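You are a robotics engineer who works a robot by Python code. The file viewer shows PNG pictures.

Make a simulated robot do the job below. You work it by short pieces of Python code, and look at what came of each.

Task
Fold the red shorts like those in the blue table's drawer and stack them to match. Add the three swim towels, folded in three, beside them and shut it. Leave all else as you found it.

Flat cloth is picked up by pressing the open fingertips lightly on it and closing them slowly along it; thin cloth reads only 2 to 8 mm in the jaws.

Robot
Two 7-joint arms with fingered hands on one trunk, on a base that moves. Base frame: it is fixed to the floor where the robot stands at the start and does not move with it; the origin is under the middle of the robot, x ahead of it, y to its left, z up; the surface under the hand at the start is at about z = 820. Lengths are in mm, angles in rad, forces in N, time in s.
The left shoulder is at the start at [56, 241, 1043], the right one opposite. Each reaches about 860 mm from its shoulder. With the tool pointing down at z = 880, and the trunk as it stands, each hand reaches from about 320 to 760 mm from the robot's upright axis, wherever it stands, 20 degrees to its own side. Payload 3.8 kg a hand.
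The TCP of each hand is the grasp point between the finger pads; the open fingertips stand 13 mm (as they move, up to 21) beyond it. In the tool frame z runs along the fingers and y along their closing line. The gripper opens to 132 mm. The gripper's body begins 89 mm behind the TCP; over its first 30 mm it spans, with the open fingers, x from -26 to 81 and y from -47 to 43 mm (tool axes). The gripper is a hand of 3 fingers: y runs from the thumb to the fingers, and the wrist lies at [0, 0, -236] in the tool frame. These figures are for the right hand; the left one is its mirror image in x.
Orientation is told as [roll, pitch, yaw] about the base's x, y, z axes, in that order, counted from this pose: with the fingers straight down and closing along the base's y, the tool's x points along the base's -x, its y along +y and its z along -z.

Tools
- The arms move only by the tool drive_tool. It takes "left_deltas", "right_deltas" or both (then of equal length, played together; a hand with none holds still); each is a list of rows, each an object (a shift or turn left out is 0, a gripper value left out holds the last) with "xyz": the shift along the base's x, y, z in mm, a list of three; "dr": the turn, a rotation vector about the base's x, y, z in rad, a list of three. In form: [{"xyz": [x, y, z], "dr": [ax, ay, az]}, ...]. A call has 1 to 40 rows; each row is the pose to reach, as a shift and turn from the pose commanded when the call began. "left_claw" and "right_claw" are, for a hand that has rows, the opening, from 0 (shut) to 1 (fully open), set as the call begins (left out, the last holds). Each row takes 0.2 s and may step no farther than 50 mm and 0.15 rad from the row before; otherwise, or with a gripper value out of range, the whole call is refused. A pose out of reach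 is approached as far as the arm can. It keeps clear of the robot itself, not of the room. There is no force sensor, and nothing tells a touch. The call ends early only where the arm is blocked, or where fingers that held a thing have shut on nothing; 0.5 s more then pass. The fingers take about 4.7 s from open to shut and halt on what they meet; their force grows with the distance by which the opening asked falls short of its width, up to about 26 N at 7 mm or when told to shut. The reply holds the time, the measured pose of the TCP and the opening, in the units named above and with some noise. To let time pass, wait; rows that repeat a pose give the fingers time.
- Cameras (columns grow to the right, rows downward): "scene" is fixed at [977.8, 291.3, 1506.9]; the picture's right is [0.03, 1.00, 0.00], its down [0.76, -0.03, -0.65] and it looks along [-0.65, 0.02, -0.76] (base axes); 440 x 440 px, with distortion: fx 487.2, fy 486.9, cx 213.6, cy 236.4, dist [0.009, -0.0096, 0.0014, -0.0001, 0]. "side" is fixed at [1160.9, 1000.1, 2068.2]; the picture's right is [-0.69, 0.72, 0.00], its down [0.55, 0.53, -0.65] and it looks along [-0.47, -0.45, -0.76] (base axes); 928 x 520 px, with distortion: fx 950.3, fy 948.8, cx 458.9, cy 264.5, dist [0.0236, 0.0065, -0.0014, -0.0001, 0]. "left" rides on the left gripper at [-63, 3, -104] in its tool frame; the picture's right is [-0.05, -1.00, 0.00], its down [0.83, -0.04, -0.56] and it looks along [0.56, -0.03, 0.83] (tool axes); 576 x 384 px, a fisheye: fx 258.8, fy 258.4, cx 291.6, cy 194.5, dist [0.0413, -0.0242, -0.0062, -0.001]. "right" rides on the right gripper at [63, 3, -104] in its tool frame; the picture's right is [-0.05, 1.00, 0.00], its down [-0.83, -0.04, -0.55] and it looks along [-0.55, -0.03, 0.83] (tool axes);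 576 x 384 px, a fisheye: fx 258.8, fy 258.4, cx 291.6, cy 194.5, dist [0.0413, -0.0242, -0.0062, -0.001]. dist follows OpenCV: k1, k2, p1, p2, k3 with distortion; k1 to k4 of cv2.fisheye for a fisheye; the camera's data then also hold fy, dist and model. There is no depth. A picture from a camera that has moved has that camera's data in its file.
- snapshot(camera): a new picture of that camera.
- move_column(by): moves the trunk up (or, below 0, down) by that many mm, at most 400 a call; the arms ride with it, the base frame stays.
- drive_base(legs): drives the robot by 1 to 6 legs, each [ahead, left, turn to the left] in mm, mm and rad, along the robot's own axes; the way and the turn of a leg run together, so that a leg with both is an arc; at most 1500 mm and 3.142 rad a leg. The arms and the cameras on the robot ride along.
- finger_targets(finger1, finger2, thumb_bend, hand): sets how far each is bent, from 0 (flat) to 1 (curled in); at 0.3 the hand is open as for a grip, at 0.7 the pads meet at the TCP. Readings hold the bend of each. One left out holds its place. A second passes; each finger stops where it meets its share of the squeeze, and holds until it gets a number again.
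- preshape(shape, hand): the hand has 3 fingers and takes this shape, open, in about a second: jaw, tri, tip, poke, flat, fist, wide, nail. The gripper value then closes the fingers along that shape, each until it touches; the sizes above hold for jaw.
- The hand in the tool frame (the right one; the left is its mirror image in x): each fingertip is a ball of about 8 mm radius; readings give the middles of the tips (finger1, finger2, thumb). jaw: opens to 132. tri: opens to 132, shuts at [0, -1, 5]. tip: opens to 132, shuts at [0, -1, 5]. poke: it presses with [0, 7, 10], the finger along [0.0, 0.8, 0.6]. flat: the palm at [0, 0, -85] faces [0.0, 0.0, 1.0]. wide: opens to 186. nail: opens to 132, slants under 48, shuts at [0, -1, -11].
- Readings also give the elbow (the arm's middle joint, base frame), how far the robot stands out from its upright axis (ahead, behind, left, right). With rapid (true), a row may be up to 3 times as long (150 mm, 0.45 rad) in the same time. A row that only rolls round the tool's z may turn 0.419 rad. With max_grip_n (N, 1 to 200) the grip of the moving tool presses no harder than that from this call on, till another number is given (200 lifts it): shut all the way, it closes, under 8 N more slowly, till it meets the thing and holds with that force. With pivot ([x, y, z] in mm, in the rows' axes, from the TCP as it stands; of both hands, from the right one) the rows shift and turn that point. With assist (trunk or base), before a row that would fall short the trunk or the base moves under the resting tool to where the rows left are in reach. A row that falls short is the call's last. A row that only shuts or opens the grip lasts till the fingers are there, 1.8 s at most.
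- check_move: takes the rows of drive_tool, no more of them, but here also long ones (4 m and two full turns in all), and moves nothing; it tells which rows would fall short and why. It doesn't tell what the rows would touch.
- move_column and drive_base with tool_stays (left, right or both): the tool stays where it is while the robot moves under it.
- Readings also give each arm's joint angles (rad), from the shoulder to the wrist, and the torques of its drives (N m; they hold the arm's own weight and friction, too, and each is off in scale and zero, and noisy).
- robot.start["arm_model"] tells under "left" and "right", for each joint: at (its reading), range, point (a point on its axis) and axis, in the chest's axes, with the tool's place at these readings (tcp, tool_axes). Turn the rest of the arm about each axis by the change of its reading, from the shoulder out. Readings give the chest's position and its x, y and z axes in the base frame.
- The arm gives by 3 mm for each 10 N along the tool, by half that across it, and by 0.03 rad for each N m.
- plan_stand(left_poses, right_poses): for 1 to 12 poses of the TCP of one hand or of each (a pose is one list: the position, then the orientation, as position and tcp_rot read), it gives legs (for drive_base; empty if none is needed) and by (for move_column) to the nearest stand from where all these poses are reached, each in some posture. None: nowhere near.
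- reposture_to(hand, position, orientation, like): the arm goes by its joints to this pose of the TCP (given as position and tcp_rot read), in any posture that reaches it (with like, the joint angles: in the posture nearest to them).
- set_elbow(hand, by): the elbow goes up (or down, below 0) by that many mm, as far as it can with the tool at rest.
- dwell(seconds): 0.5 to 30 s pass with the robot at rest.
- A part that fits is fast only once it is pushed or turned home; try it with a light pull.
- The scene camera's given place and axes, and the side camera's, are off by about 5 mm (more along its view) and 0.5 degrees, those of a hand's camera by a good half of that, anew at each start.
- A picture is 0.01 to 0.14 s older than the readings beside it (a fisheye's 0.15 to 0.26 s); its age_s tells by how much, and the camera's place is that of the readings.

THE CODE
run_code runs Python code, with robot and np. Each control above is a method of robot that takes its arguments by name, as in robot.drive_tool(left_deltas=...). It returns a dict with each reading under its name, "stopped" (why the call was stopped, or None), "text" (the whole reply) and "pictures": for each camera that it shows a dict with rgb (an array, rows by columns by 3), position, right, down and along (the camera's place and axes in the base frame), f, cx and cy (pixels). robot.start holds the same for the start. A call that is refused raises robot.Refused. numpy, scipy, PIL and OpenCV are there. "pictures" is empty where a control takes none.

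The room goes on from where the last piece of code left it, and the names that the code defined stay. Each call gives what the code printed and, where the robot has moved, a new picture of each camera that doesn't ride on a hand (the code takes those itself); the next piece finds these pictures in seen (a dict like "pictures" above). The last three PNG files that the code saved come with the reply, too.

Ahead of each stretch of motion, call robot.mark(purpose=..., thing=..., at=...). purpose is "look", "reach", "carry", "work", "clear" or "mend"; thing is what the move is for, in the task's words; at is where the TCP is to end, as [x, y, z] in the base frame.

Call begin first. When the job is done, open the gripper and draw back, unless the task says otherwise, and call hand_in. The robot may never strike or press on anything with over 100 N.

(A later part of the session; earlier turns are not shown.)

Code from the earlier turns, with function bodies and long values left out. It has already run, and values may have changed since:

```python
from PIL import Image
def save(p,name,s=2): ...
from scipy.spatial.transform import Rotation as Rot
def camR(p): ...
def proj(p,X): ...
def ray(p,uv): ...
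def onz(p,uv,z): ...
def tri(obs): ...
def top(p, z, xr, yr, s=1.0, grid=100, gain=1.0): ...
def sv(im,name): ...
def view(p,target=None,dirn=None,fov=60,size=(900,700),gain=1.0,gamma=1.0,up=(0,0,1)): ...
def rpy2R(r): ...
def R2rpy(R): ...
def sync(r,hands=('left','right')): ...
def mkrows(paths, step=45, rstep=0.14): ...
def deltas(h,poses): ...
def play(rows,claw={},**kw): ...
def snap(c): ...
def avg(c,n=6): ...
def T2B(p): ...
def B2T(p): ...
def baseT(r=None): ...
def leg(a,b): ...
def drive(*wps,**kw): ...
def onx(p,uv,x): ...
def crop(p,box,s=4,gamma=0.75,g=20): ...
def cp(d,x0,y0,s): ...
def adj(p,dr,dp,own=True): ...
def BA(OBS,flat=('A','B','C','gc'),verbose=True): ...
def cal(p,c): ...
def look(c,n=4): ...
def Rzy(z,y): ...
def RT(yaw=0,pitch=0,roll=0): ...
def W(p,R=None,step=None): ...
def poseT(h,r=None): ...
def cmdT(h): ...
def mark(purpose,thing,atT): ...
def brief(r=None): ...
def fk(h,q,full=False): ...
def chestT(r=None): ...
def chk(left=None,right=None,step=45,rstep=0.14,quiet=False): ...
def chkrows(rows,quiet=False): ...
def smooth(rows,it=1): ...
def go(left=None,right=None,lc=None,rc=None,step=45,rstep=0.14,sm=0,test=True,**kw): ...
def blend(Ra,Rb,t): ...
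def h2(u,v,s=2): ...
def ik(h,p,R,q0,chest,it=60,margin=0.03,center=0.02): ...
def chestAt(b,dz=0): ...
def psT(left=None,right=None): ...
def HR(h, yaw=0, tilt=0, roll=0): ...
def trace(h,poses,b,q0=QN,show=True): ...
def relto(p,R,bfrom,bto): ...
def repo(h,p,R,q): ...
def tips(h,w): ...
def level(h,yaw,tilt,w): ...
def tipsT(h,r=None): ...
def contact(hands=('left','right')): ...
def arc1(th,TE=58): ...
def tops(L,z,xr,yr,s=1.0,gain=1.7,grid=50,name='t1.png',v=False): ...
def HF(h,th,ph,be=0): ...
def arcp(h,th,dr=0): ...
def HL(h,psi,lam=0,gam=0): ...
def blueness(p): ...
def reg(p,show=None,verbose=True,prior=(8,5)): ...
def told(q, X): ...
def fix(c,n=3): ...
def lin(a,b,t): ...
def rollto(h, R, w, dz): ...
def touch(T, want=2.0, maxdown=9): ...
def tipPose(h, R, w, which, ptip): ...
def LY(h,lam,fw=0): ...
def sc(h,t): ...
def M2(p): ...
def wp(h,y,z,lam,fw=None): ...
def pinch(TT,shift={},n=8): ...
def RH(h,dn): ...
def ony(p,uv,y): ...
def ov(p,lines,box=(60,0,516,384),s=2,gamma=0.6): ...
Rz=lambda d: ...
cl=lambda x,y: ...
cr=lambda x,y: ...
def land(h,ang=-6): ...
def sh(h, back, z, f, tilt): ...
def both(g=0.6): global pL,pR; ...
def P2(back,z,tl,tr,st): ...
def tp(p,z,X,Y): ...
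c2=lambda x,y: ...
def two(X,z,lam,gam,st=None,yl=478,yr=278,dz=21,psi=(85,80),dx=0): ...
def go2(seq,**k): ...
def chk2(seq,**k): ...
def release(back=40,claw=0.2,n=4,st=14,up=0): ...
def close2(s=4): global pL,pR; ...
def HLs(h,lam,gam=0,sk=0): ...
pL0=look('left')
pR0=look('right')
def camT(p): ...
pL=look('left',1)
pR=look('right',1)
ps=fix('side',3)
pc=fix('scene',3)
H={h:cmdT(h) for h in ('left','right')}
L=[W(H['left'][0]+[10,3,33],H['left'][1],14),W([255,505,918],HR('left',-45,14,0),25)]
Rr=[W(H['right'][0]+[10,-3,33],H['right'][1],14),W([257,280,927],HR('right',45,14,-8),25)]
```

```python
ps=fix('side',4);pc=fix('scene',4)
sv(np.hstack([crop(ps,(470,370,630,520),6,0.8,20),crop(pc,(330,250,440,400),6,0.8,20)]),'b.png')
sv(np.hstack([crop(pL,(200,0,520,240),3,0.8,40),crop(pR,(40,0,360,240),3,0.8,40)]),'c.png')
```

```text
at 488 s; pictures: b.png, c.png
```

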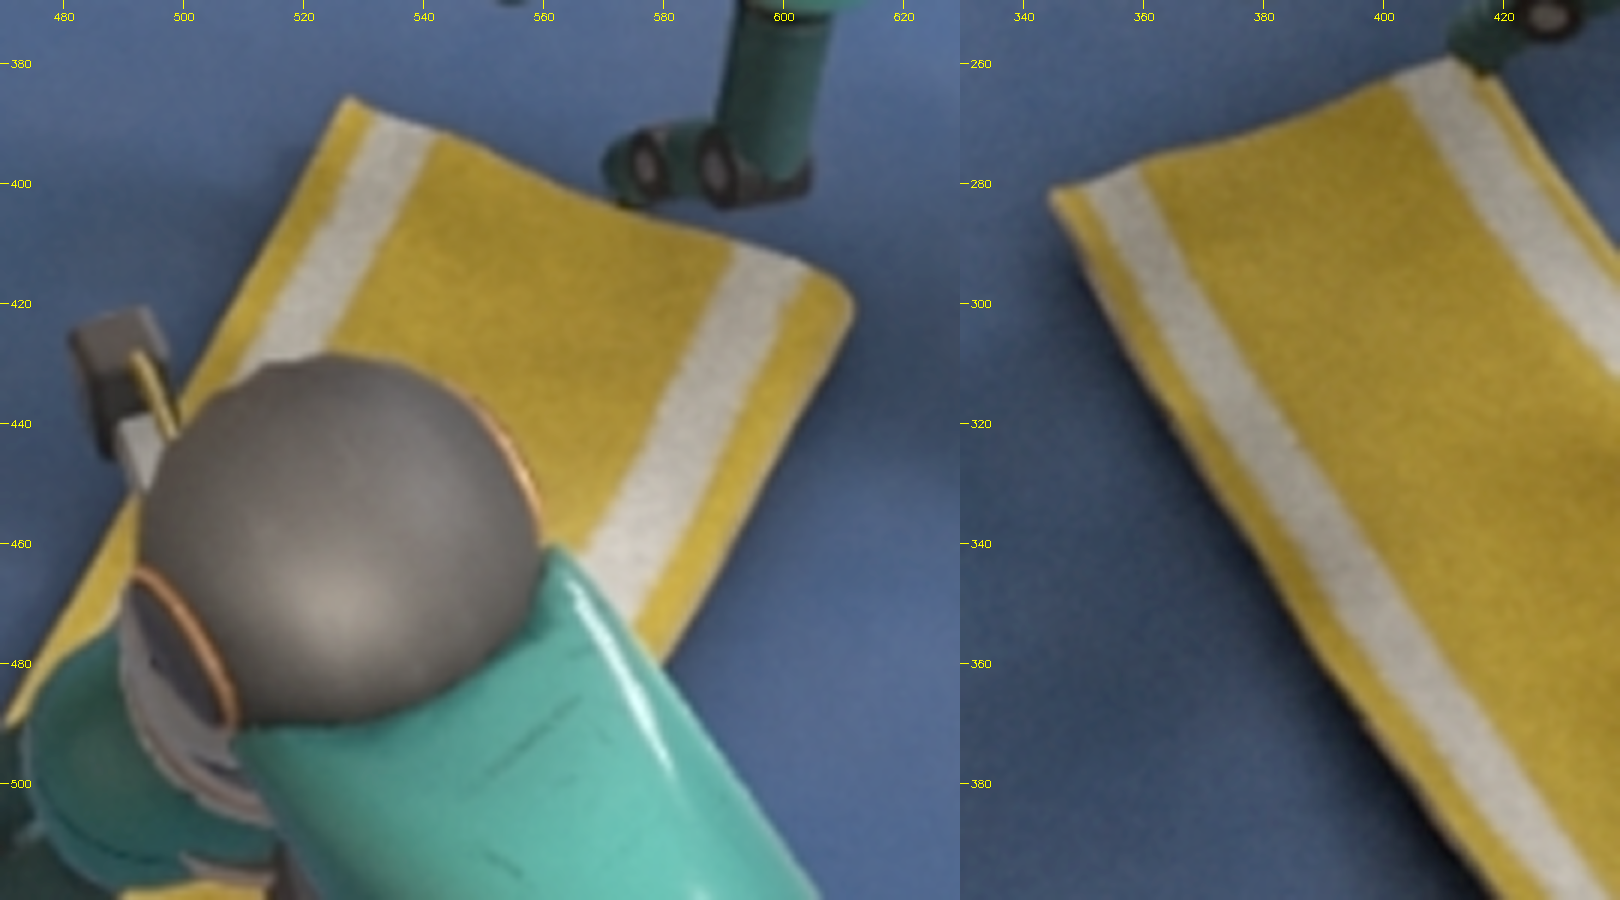

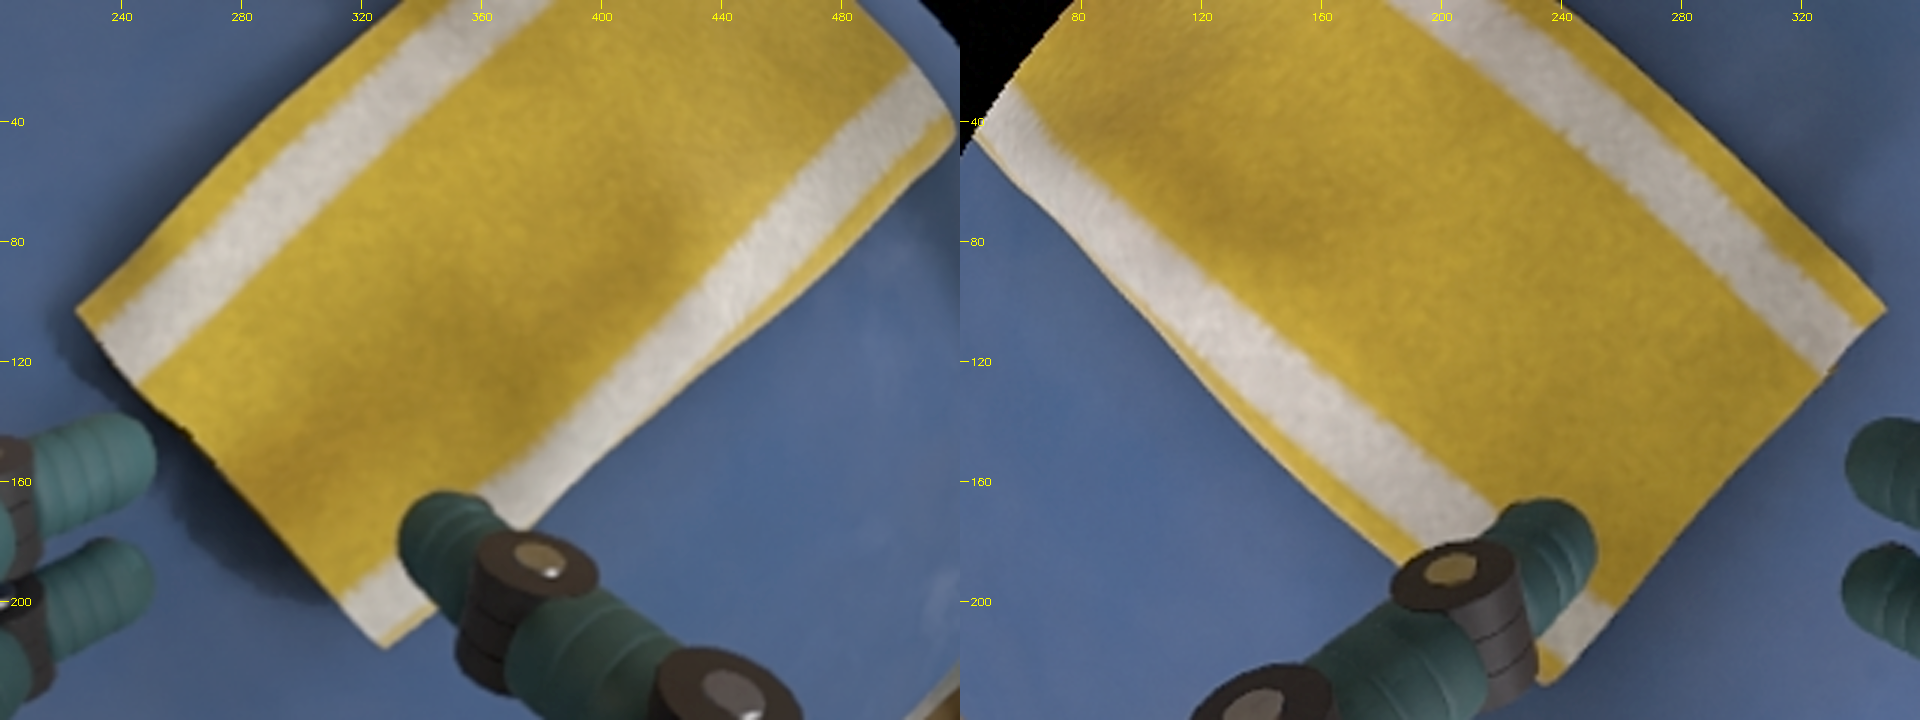

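```python
w=50
RL,oL=rollto('left',HR('left',0,12,0),w,-9);RR,oR=rollto('right',HR('right',0,17,0),w,-9)
TT={'left':[np.array([247,499,815-oL.min()]),RL],'right':[np.array([250,283,823.5-oR.min()]),RR]}
for h in TT: print((TT[h][0]+tips(h,w)@TT[h][1].T).round(1))
L=[W(TT['left'][0]+[0,3,36],RL,25),W(TT['left'][0]+[0,1,10],RL,12)]
Rr=[W(TT['right'][0]+[0,-3,36],RR,25),W(TT['right'][0]+[0,-1,10],RR,12)]
print(chk(left=L+[W(*TT['left']),W(TT['left'][0]+[0,-17,0],RL)],right=Rr+[W(*TT['right']),W(TT['right'][0]+[0,17,0],RR)]))
mark('reach','yellow swim towel',TT['left'][0])
go(left=L,right=Rr,lc=w/132,rc=w/132,sm=1)
brief();both(0.8)
```

```text
[[260.3 530.5 828. ]
 [236.9 530.5 823. ]
 [247.2 464.8 832. ]]
[[263.6 251.4 838.5]
 [240.7 251.4 831.5]
 [250.5 317.2 840.5]]
11 rows: every row is in reach
True
t 490.2 stopped None baseT [-4.61082e+02  3.43124e+02  1.00000e-03] trunk [-343.0, 138.0] out [760.0, 280.0, 410.0, 350.0]
left [247.3 500.  844.1] z [ 0.21 -0.09 -0.97] y [ 0.02  1.   -0.08] w 48.9 bend [0.55, 0.55, 0.55] q [2.066, 0.873, -1.435, 1.079, -1.489, 1.311, -0.915] elb [ -56.  679. 1082.]
right [251.3 281.5 850.4] z [ 0.29  0.07 -0.95] y [ 0.02 -1.   -0.06] w 50.0 bend [0.55, 0.55, 0.55] q [2.11, 0.689, -1.422, 1.054, -1.613, 1.29, -0.735] elb [ -42.   67. 1081.]
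at 490 s; pictures: scene, side, a.png
```

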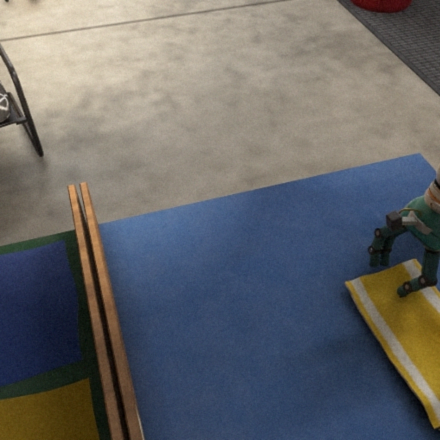

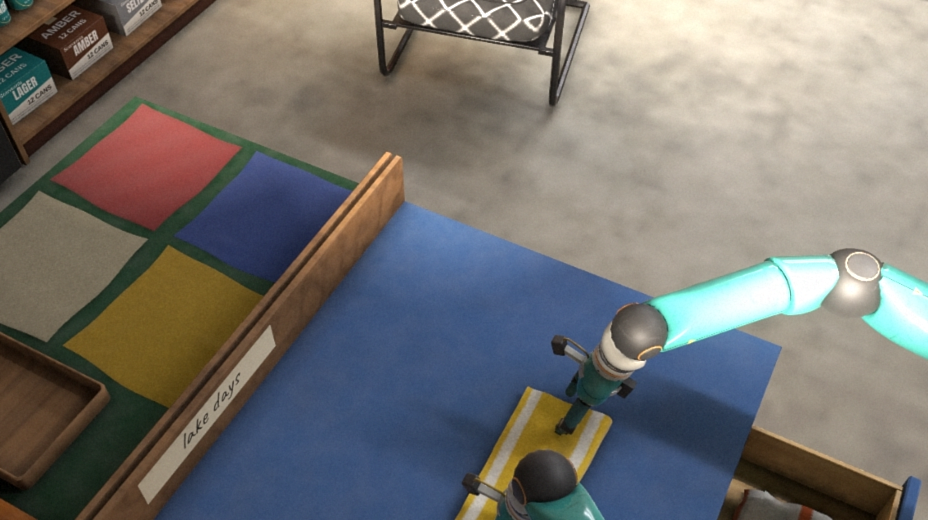

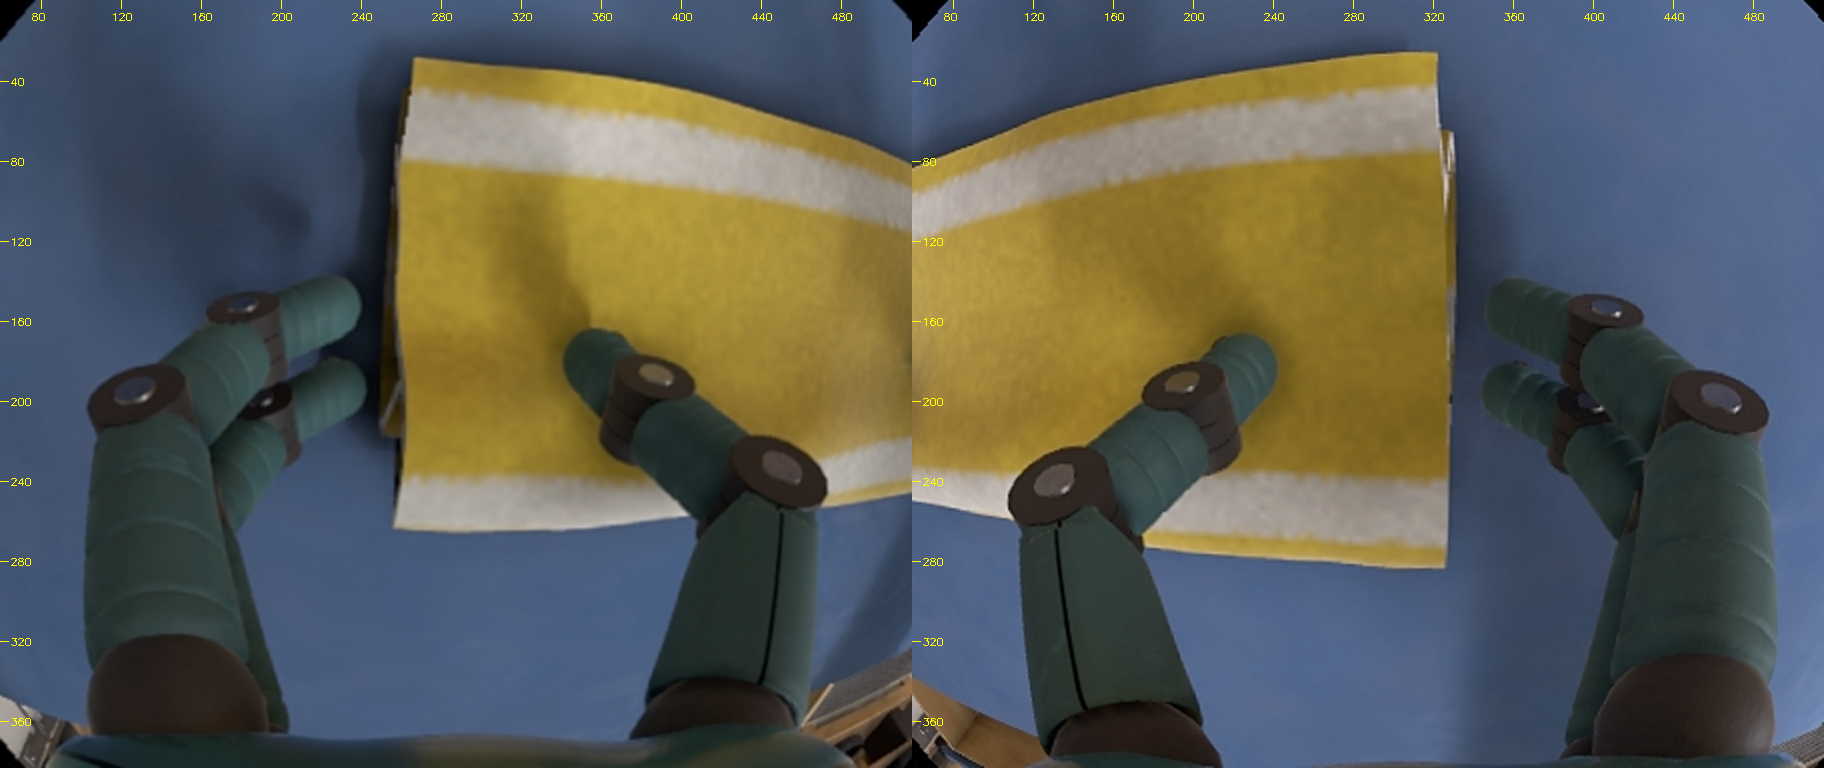

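```python
a=crop(pL,(225,20,295,280),5,0.45,20);b=crop(pR,(295,20,365,280),5,0.45,20)
sv(np.hstack([a,b]),'b.png')
```

```text
at 490 s; pictures: b.png
```

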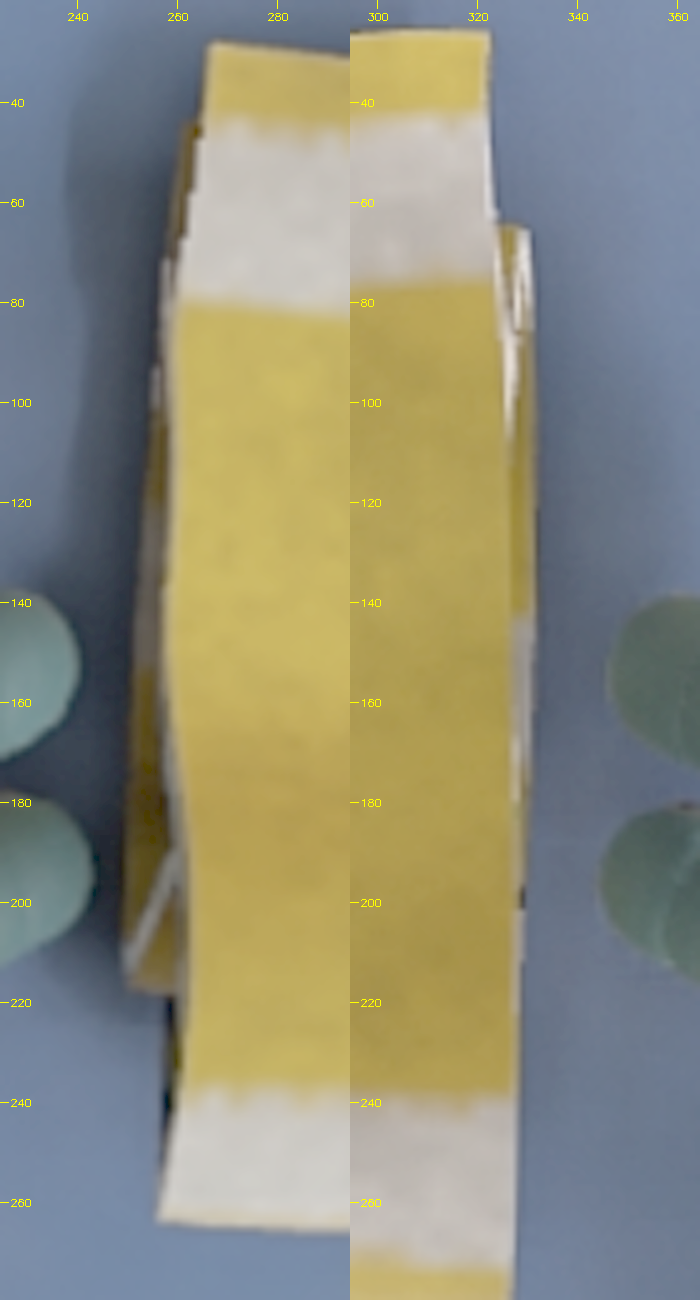

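```python
RL,oL=rollto('left',HR('left',0,13.5,0),w,-9)
TT['left']=[np.array([256,500,815-oL.min()]),RL];TT['right'][0][:2]=[254,283]
go(left=[W(TT['left'][0]+[0,0,5],RL,10),W(*TT['left'],6)],right=[W(TT['right'][0]+[0,0,5],RR,10),W(*TT['right'],6)])
touch(TT)
pinch(TT,{'left':[0,-17,0],'right':[0,17,0]},n=10)
both(0.8);im1=np.array(Image.open('a.png'))
mark('carry','yellow swim towel',[240,483,890])
H={h:cmdT(h) for h in ('left','right')}
go(left=[W(H['left'][0]+[0,0,14],RL,8),W(H['left'][0]+[-14,-1,56],RL,18)],right=[W(H['right'][0]+[0,0,16],RR,8),W(H['right'][0]+[-14,-1,59],RR,18)])
brief();both(0.7);sv(im1,'b.png')
```

```text
{'left': (array([256. , 500. , 833.2]), np.float64(1.1)), 'right': (array([254., 283., 839.]), np.float64(3.9))}
t 497.0 stopped None baseT [-4.61082e+02  3.43124e+02  1.00000e-03] trunk [-343.0, 138.0] out [760.0, 280.0, 400.0, 340.0]
left [242.9 482.1 890.1] z [ 0.23 -0.08 -0.97] y [ 0.02  1.   -0.08] w 5.1 bend [0.72, 0.73, 0.64] q [2.142, 0.869, -1.414, 1.103, -1.489, 1.375, -0.869] elb [ -57.  673. 1104.]
right [241.6 298.  897.1] z [ 0.29  0.08 -0.95] y [ 0.02 -1.   -0.07] w 7.8 bend [0.72, 0.71, 0.62] q [2.182, 0.681, -1.393, 1.056, -1.583, 1.368, -0.716] elb [ -44.   76. 1104.]
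at 497 s; pictures: scene, side, a.png, b.png
```

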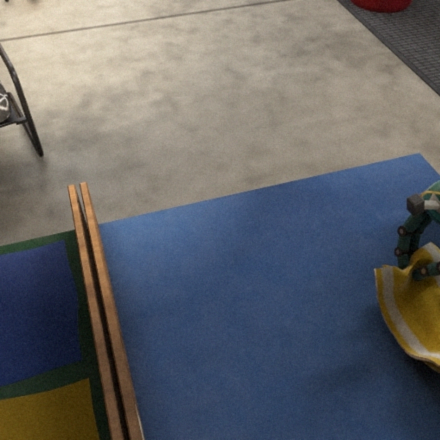

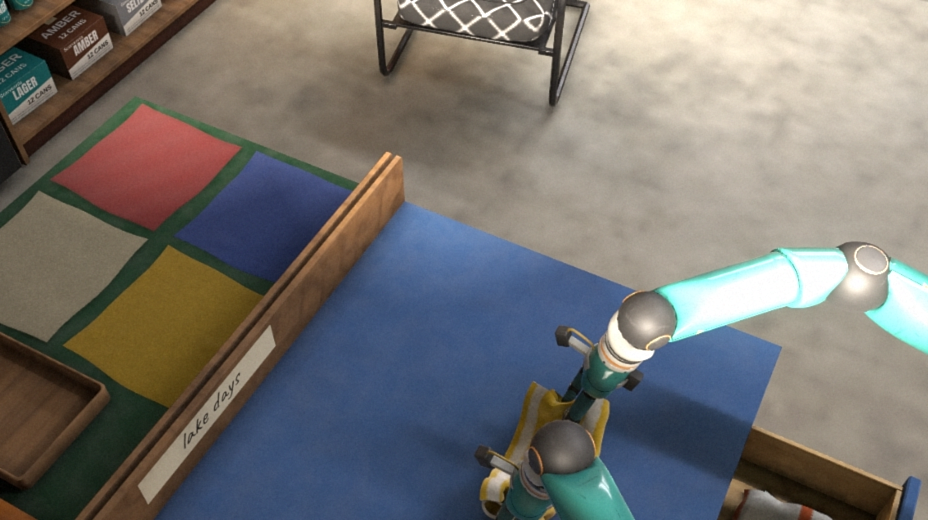

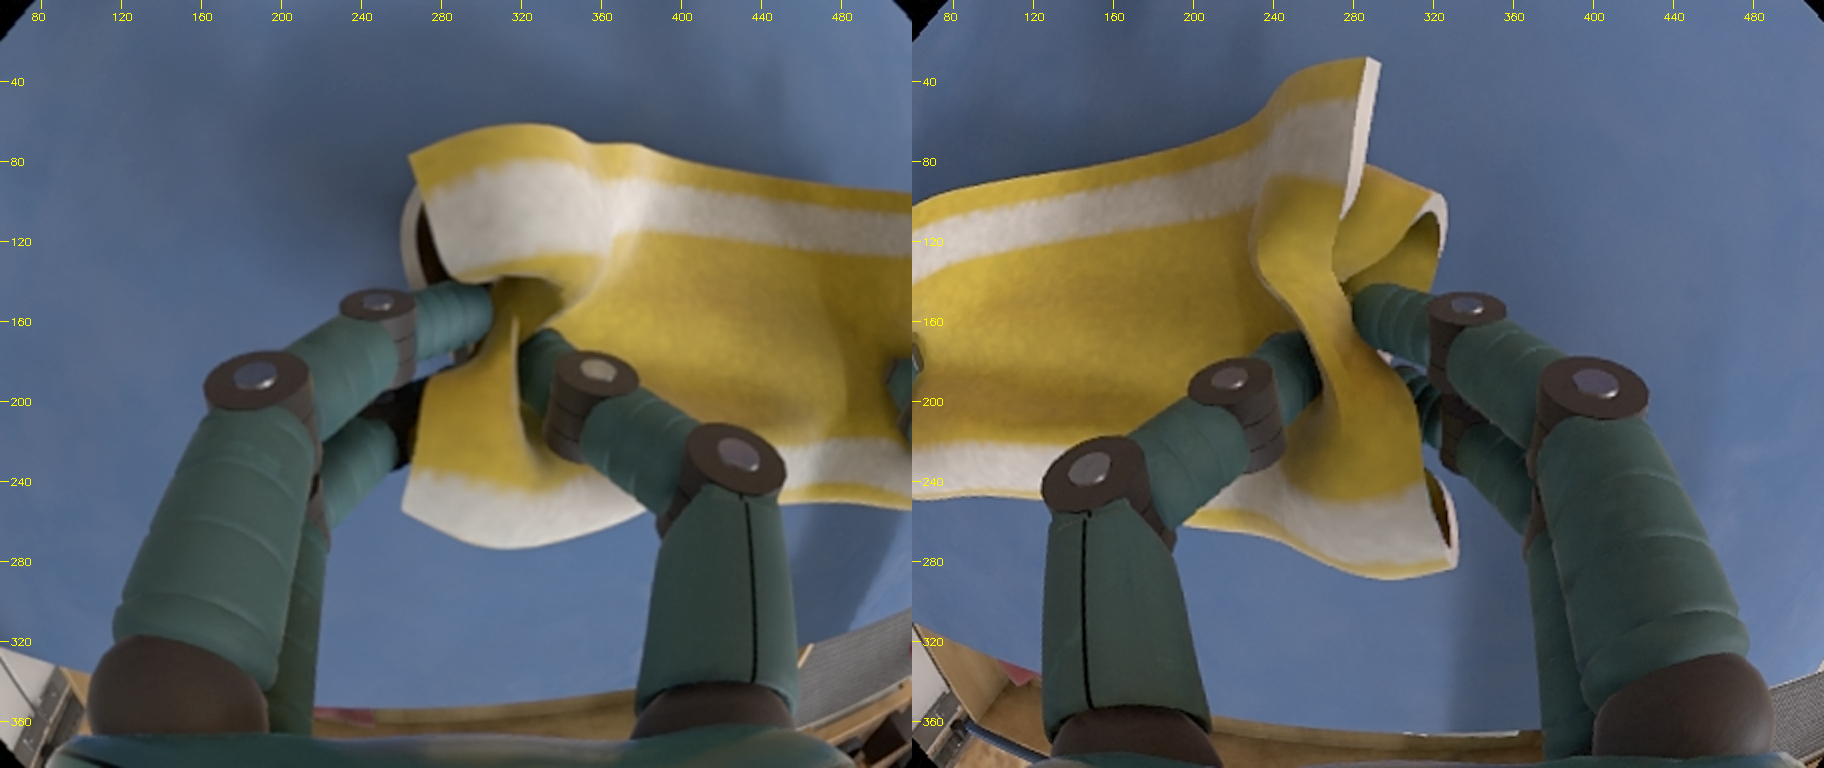

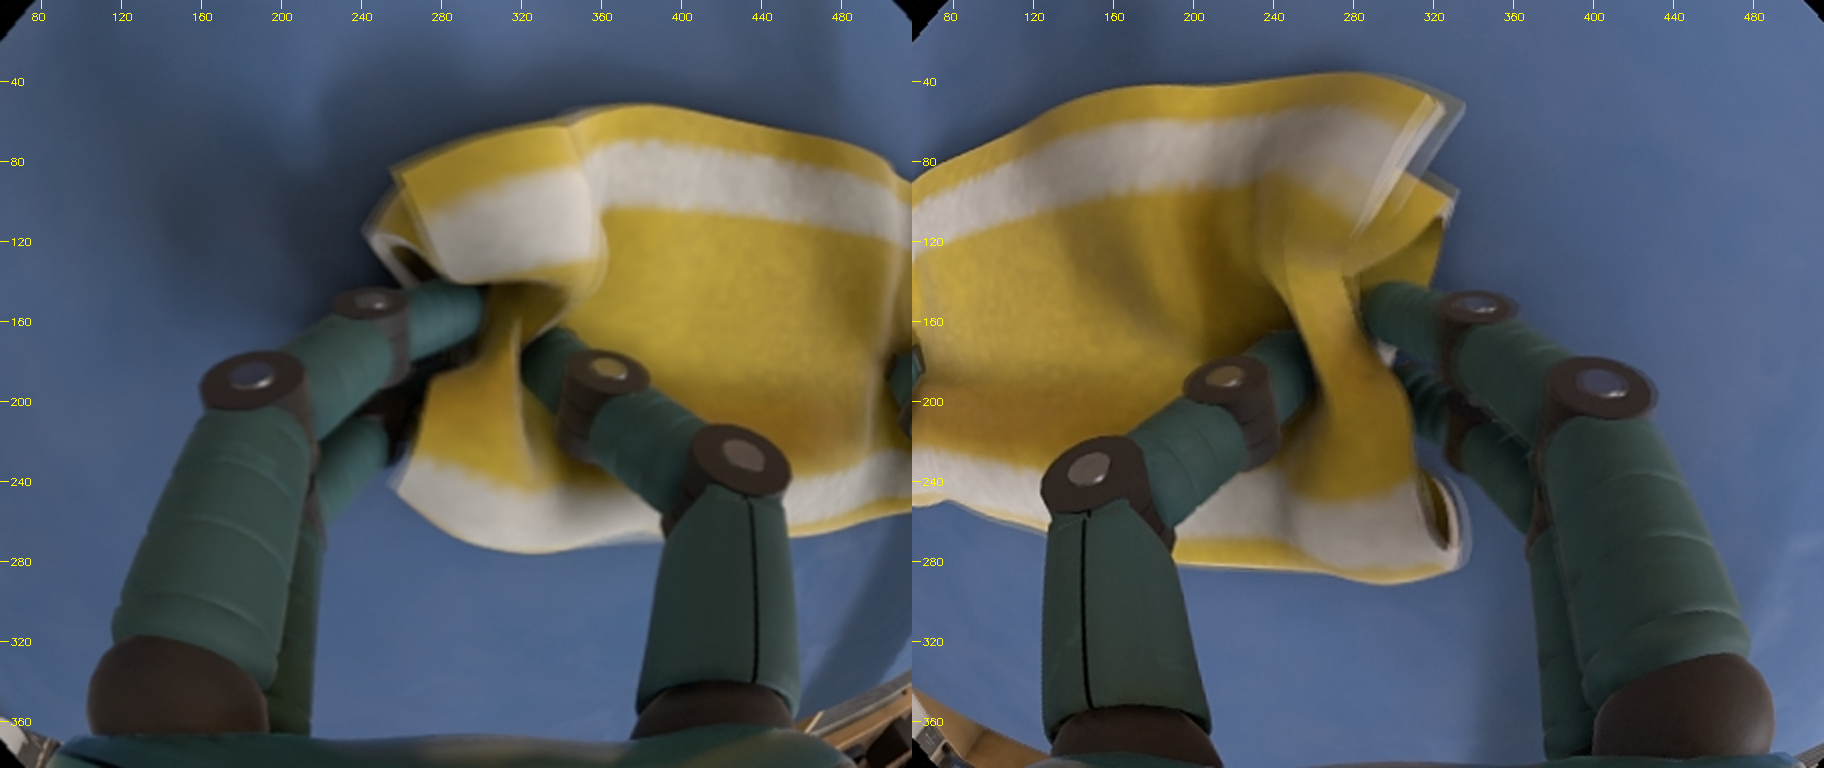

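```python
print(onz(pL0,cl(372,140),706),onz(pL0,cl(357,357),706),onz(pR0,cr(1336,148),714),onz(pR0,cr(1360,356),714))
RL2=Rot.from_euler('y',3.5,degrees=True).as_matrix()@RL;RR2=Rot.from_euler('y',8,degrees=True).as_matrix()@RR
L=[W([205,474,915],RL,30),W([30,425,915],RL2,38),W([-88,409,893],RL2,30),W([-100,409,835],RL2,25),W([-98,409,780],RL2,22)]
Rr=[W([207,291,924],RR,30),W([32,242,924],RR2,38),W([-85,227,902],RR2,30),W([-96,227,844],RR2,25),W([-95,227,789],RR2,22)]
print(chk(left=L+[W([-97,409,726],RL2)],right=Rr+[W([-94,227,734],RR2)]))
mark('carry','yellow swim towel',[-97,409,727])
go(left=L,right=Rr,sm=1)
brief();both(0.7)
```

```text
[[-28.04765593 438.19745714 706.        ]] [[-162.86901177  441.58449421  706.        ]] [[-22.62355692 192.05561716 714.        ]] [[-153.01101535  194.53442647  714.        ]]
20 rows: every row is in reach
True
t 501.4 stopped None baseT [-4.61082e+02  3.43124e+02  1.00000e-03] trunk [-343.0, 138.0] out [450.0, 280.0, 440.0, 490.0]
left [-97.7 409.2 780.2] z [ 0.17 -0.09 -0.98] y [ 0.01  1.   -0.08] w 5.1 bend [0.72, 0.73, 0.64] q [2.072, 0.977, -1.566, 2.435, -1.845, 1.307, 0.386] elb [ -68.  711. 1087.]
right [-93.9 226.4 788.3] z [ 0.15  0.07 -0.99] y [ 0.01 -1.   -0.07] w 6.9 bend [0.72, 0.71, 0.62] q [1.976, 1.175, -1.471, 2.496, -1.803, 1.342, 0.23] elb [-101.  -82. 1080.]
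at 502 s; pictures: scene, side, a.png
```

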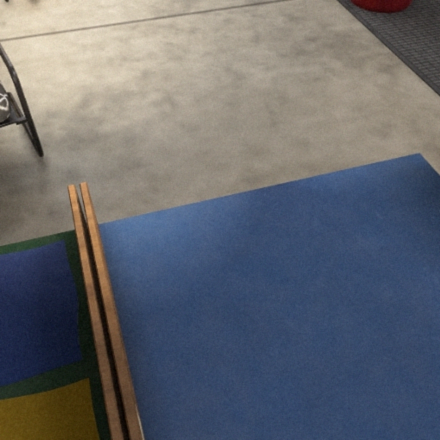

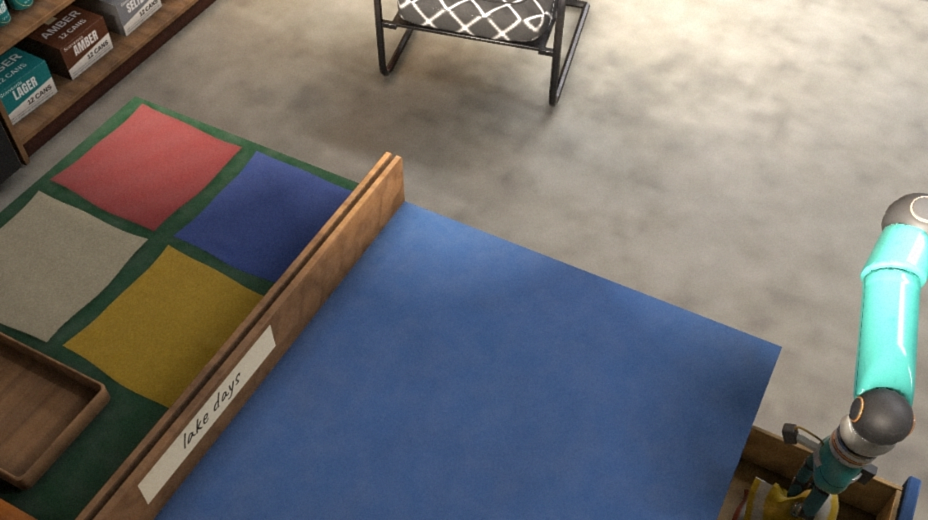

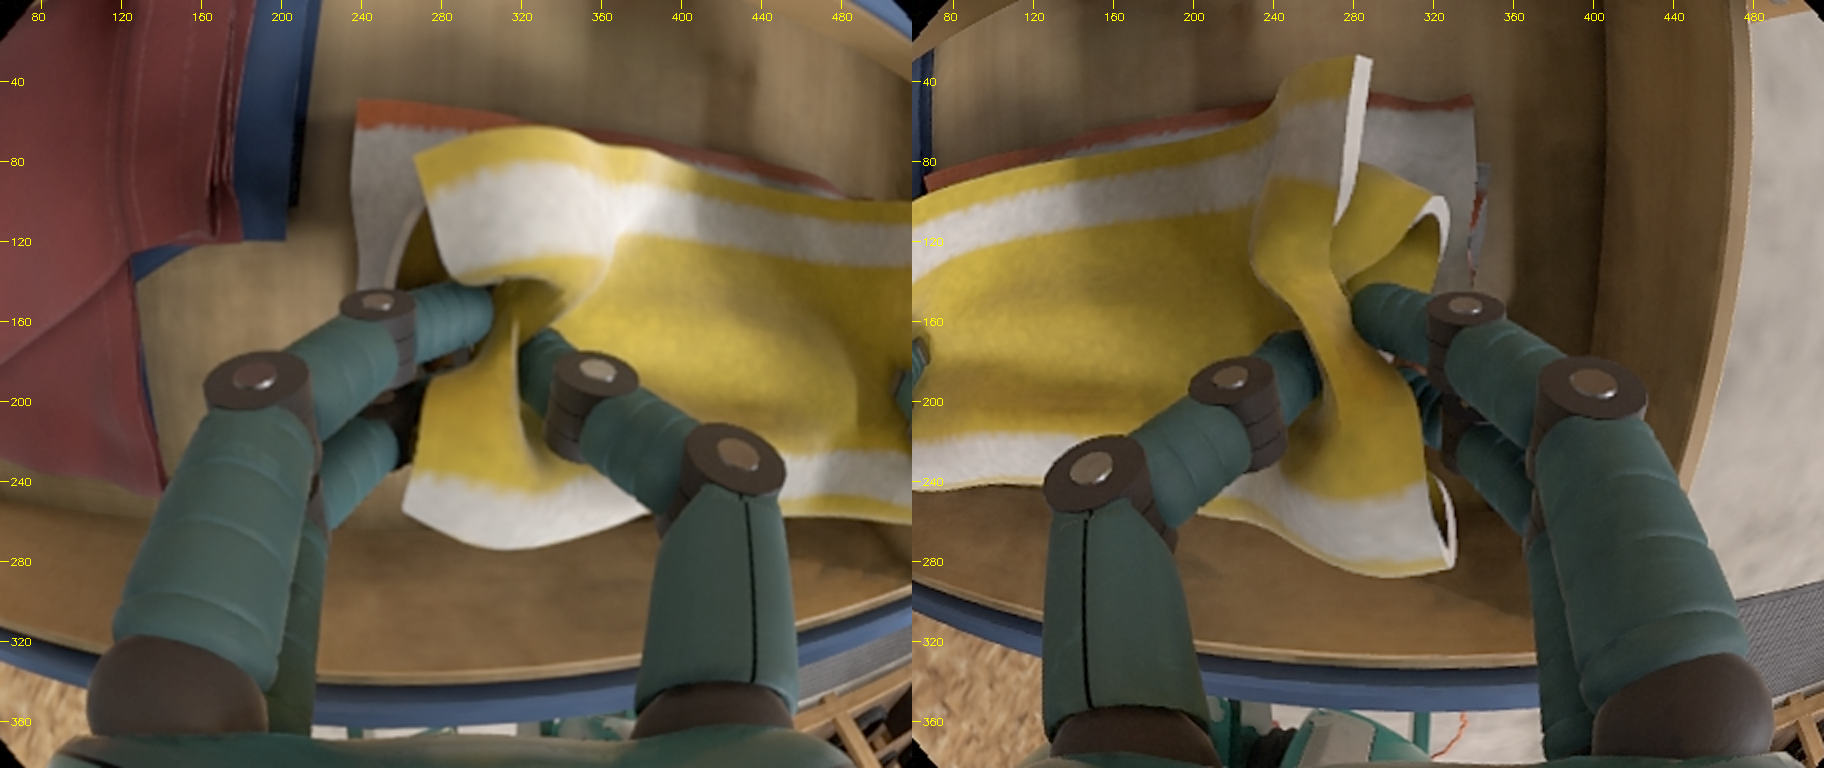

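```python
pl=np.array([-93,409,729.]);pr=np.array([-91,227,737.])
go(left=[W(pl+[0,0,14],RL2,18),W(pl,RL2,8)],right=[W(pr+[0,0,14],RR2,18),W(pr,RR2,8)])
contact(['left','right'])
mark('clear','yellow swim towel',[-93,430,770])
n=7
play({'left':[W(pl+[0,17*(i+1)/n,0],RL2) for i in range(n)],'right':[W(pr+[0,-17*(i+1)/n,0],RR2) for i in range(n)]},{'left':0.31,'right':0.33})
brief();both(0.7)
```

```text
left err [0.7 0.5 0.4] rot [ 0.002 -0.003 -0.002] tipz [719.  715.1 719.6] tips [[-11.9, 1.1, 4.5], [12.7, 1.6, 4.0], [0.3, -17.1, 3.2]] w 5.1 tau [11.54, 3.33, 5.62, 0.73, -0.13, -0.04, -0.04]
right err [ 1.6 -0.8 -0.6] rot [ 0.005  0.    -0.003] tipz [724.9 721.2 726.1] tips [[10.6, 0.7, 5.2], [-11.2, 4.2, 5.2], [0.0, -21.9, 4.0]] w 6.9 tau [7.99, 3.48, 5.68, 0.86, -0.27, -0.23, -0.04]
t 505.0 stopped None baseT [-4.61082e+02  3.43124e+02  1.00000e-03] trunk [-343.0, 138.0] out [450.0, 280.0, 450.0, 510.0]
left [-92.  426.7 729.7] z [ 0.17 -0.08 -0.98] y [ 0.02  1.   -0.08] w 41.6 bend [0.57, 0.58, 0.57] q [1.967, 0.991, -1.662, 2.416, -2.023, 1.26, 0.372] elb [ -72.  723. 1055.]
right [-89.4 209.1 735.6] z [ 0.16  0.07 -0.98] y [ 0.01 -1.   -0.07] w 43.5 bend [0.56, 0.57, 0.57] q [1.859, 1.196, -1.567, 2.473, -1.993, 1.271, 0.202] elb [-111.  -96. 1051.]
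at 505 s; pictures: scene, side, a.png
```

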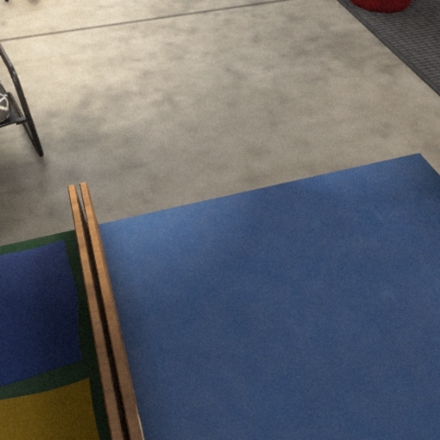

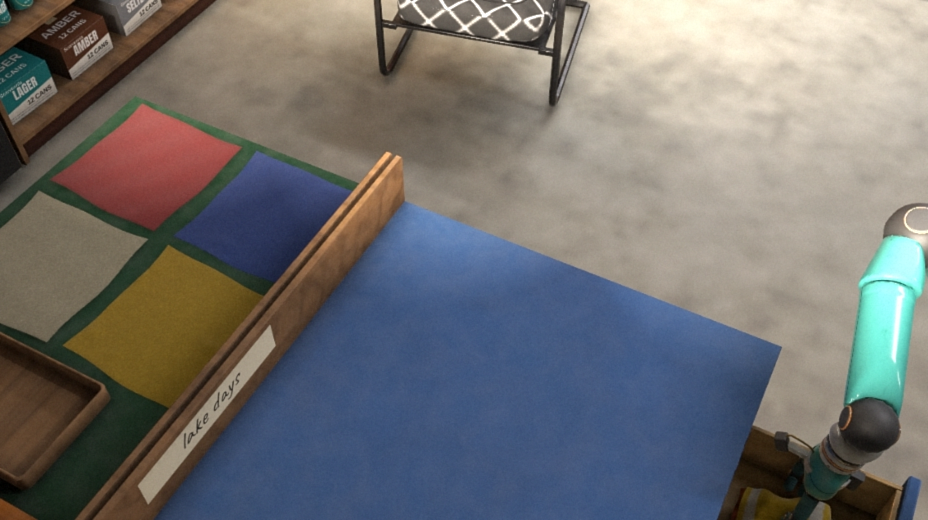

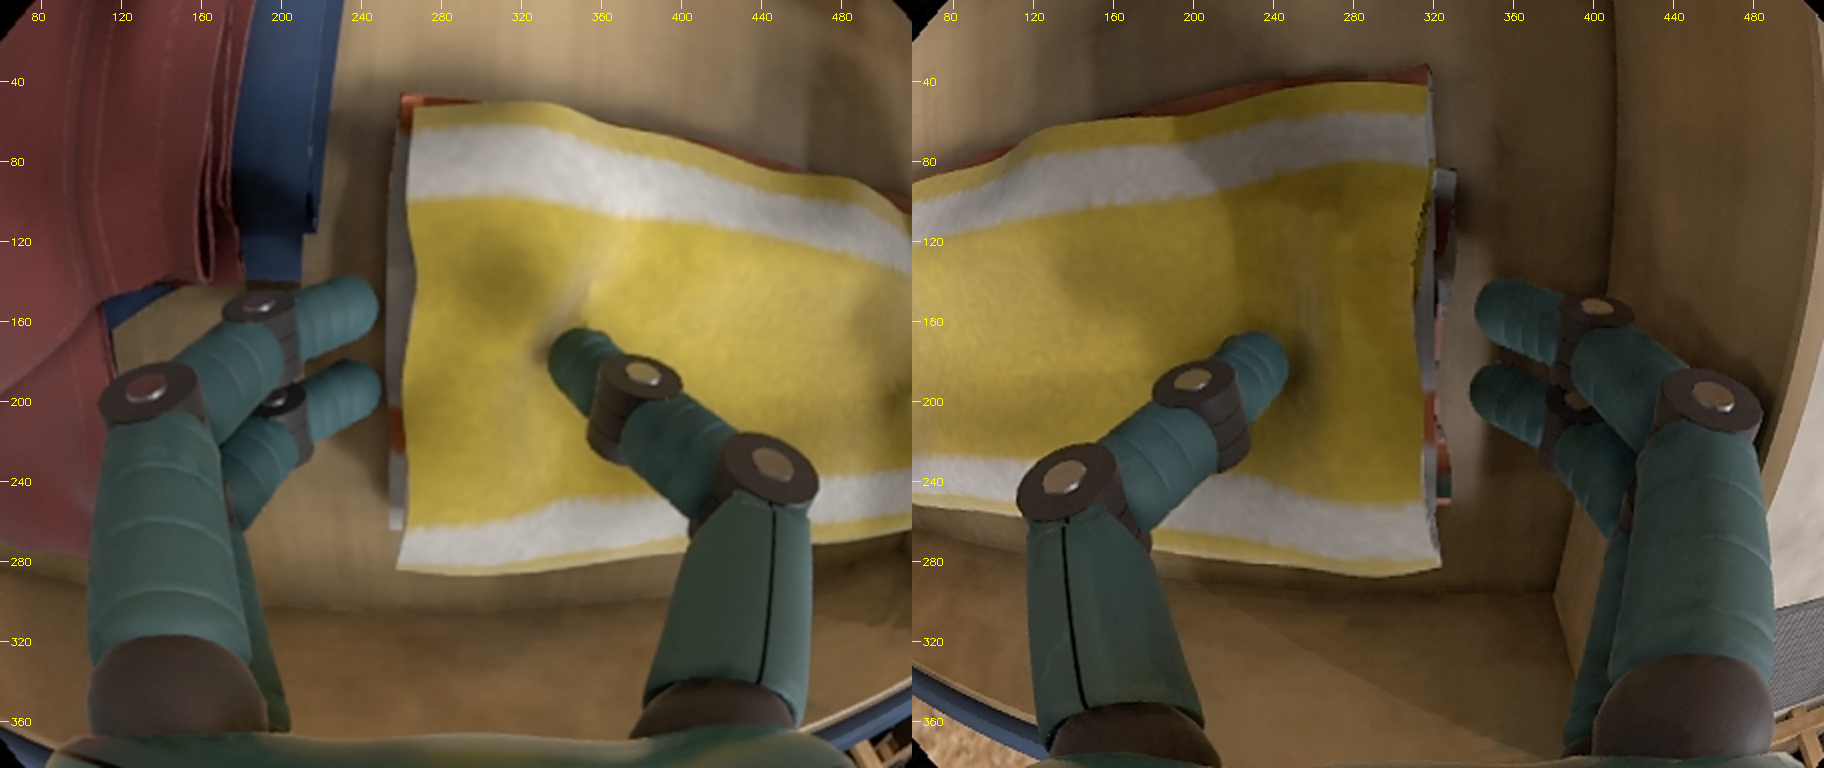

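```python
RGh=HR('left',22,28,0)
L=[W(pl+[0,21,25],RL2,10),W(pl+[0,30,95],RL2,35),W([-80,560,890],HR('left',5,10,-10),45)]
Rr=[W(pr+[0,-20,25],RR2,10),W(pr+[4,-20,95],RR2,35),W([-55,200,905],HR('right',10,12,0),45)]
L2=[W([90,720,945],HR('left',15,22,0),45),W([235,840,945],RGh,40)]
Rr2=[W([0,185,980],HL('right',30,40,45),45),W([50,170,1060],HL('right',50,70,58),40)]
print(chk(left=L+L2,right=Rr+Rr2))
go(left=L,right=Rr,sm=1)
pL0=look('left');pR0=look('right')
sv(np.hstack([crop(pL0,(250,30,576,290),3,0.7,40),crop(pR0,(60,0,386,260),3,0.7,40)]),'b.png')
mark('reach','green swim towel',[235,840,945])
go(left=L2,right=Rr2,sm=1)
brief();pL=look('left');sv(crop(pL,(100,0,480,300),4,0.7,20),'a.png');pG1=pL
```

```text
21 rows: every row is in reach
True
t 511.0 stopped None baseT [-4.61082e+02  3.43124e+02  1.00000e-03] trunk [-343.0, 138.0] out [720.0, 280.0, 560.0, 620.0]
left [235.  840.3 945.7] z [ 0.44  0.17 -0.88] y [-0.38  0.93 -0.  ] w 41.5 bend [0.57, 0.58, 0.57] q [1.611, 1.281, -0.534, 1.145, -2.075, 1.564, -1.065] elb [-143.  818. 1040.]
right [  51.3  169.  1058.8] z [ 0.5   0.8  -0.34] y [ 0.81 -0.57 -0.13] w 43.4 bend [0.56, 0.57, 0.57] q [1.97, 1.937, -1.283, 2.199, -0.567, 0.428, -2.173] elb [-307. -197. 1137.]
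at 511 s; pictures: scene, side, b.png, a.png
```

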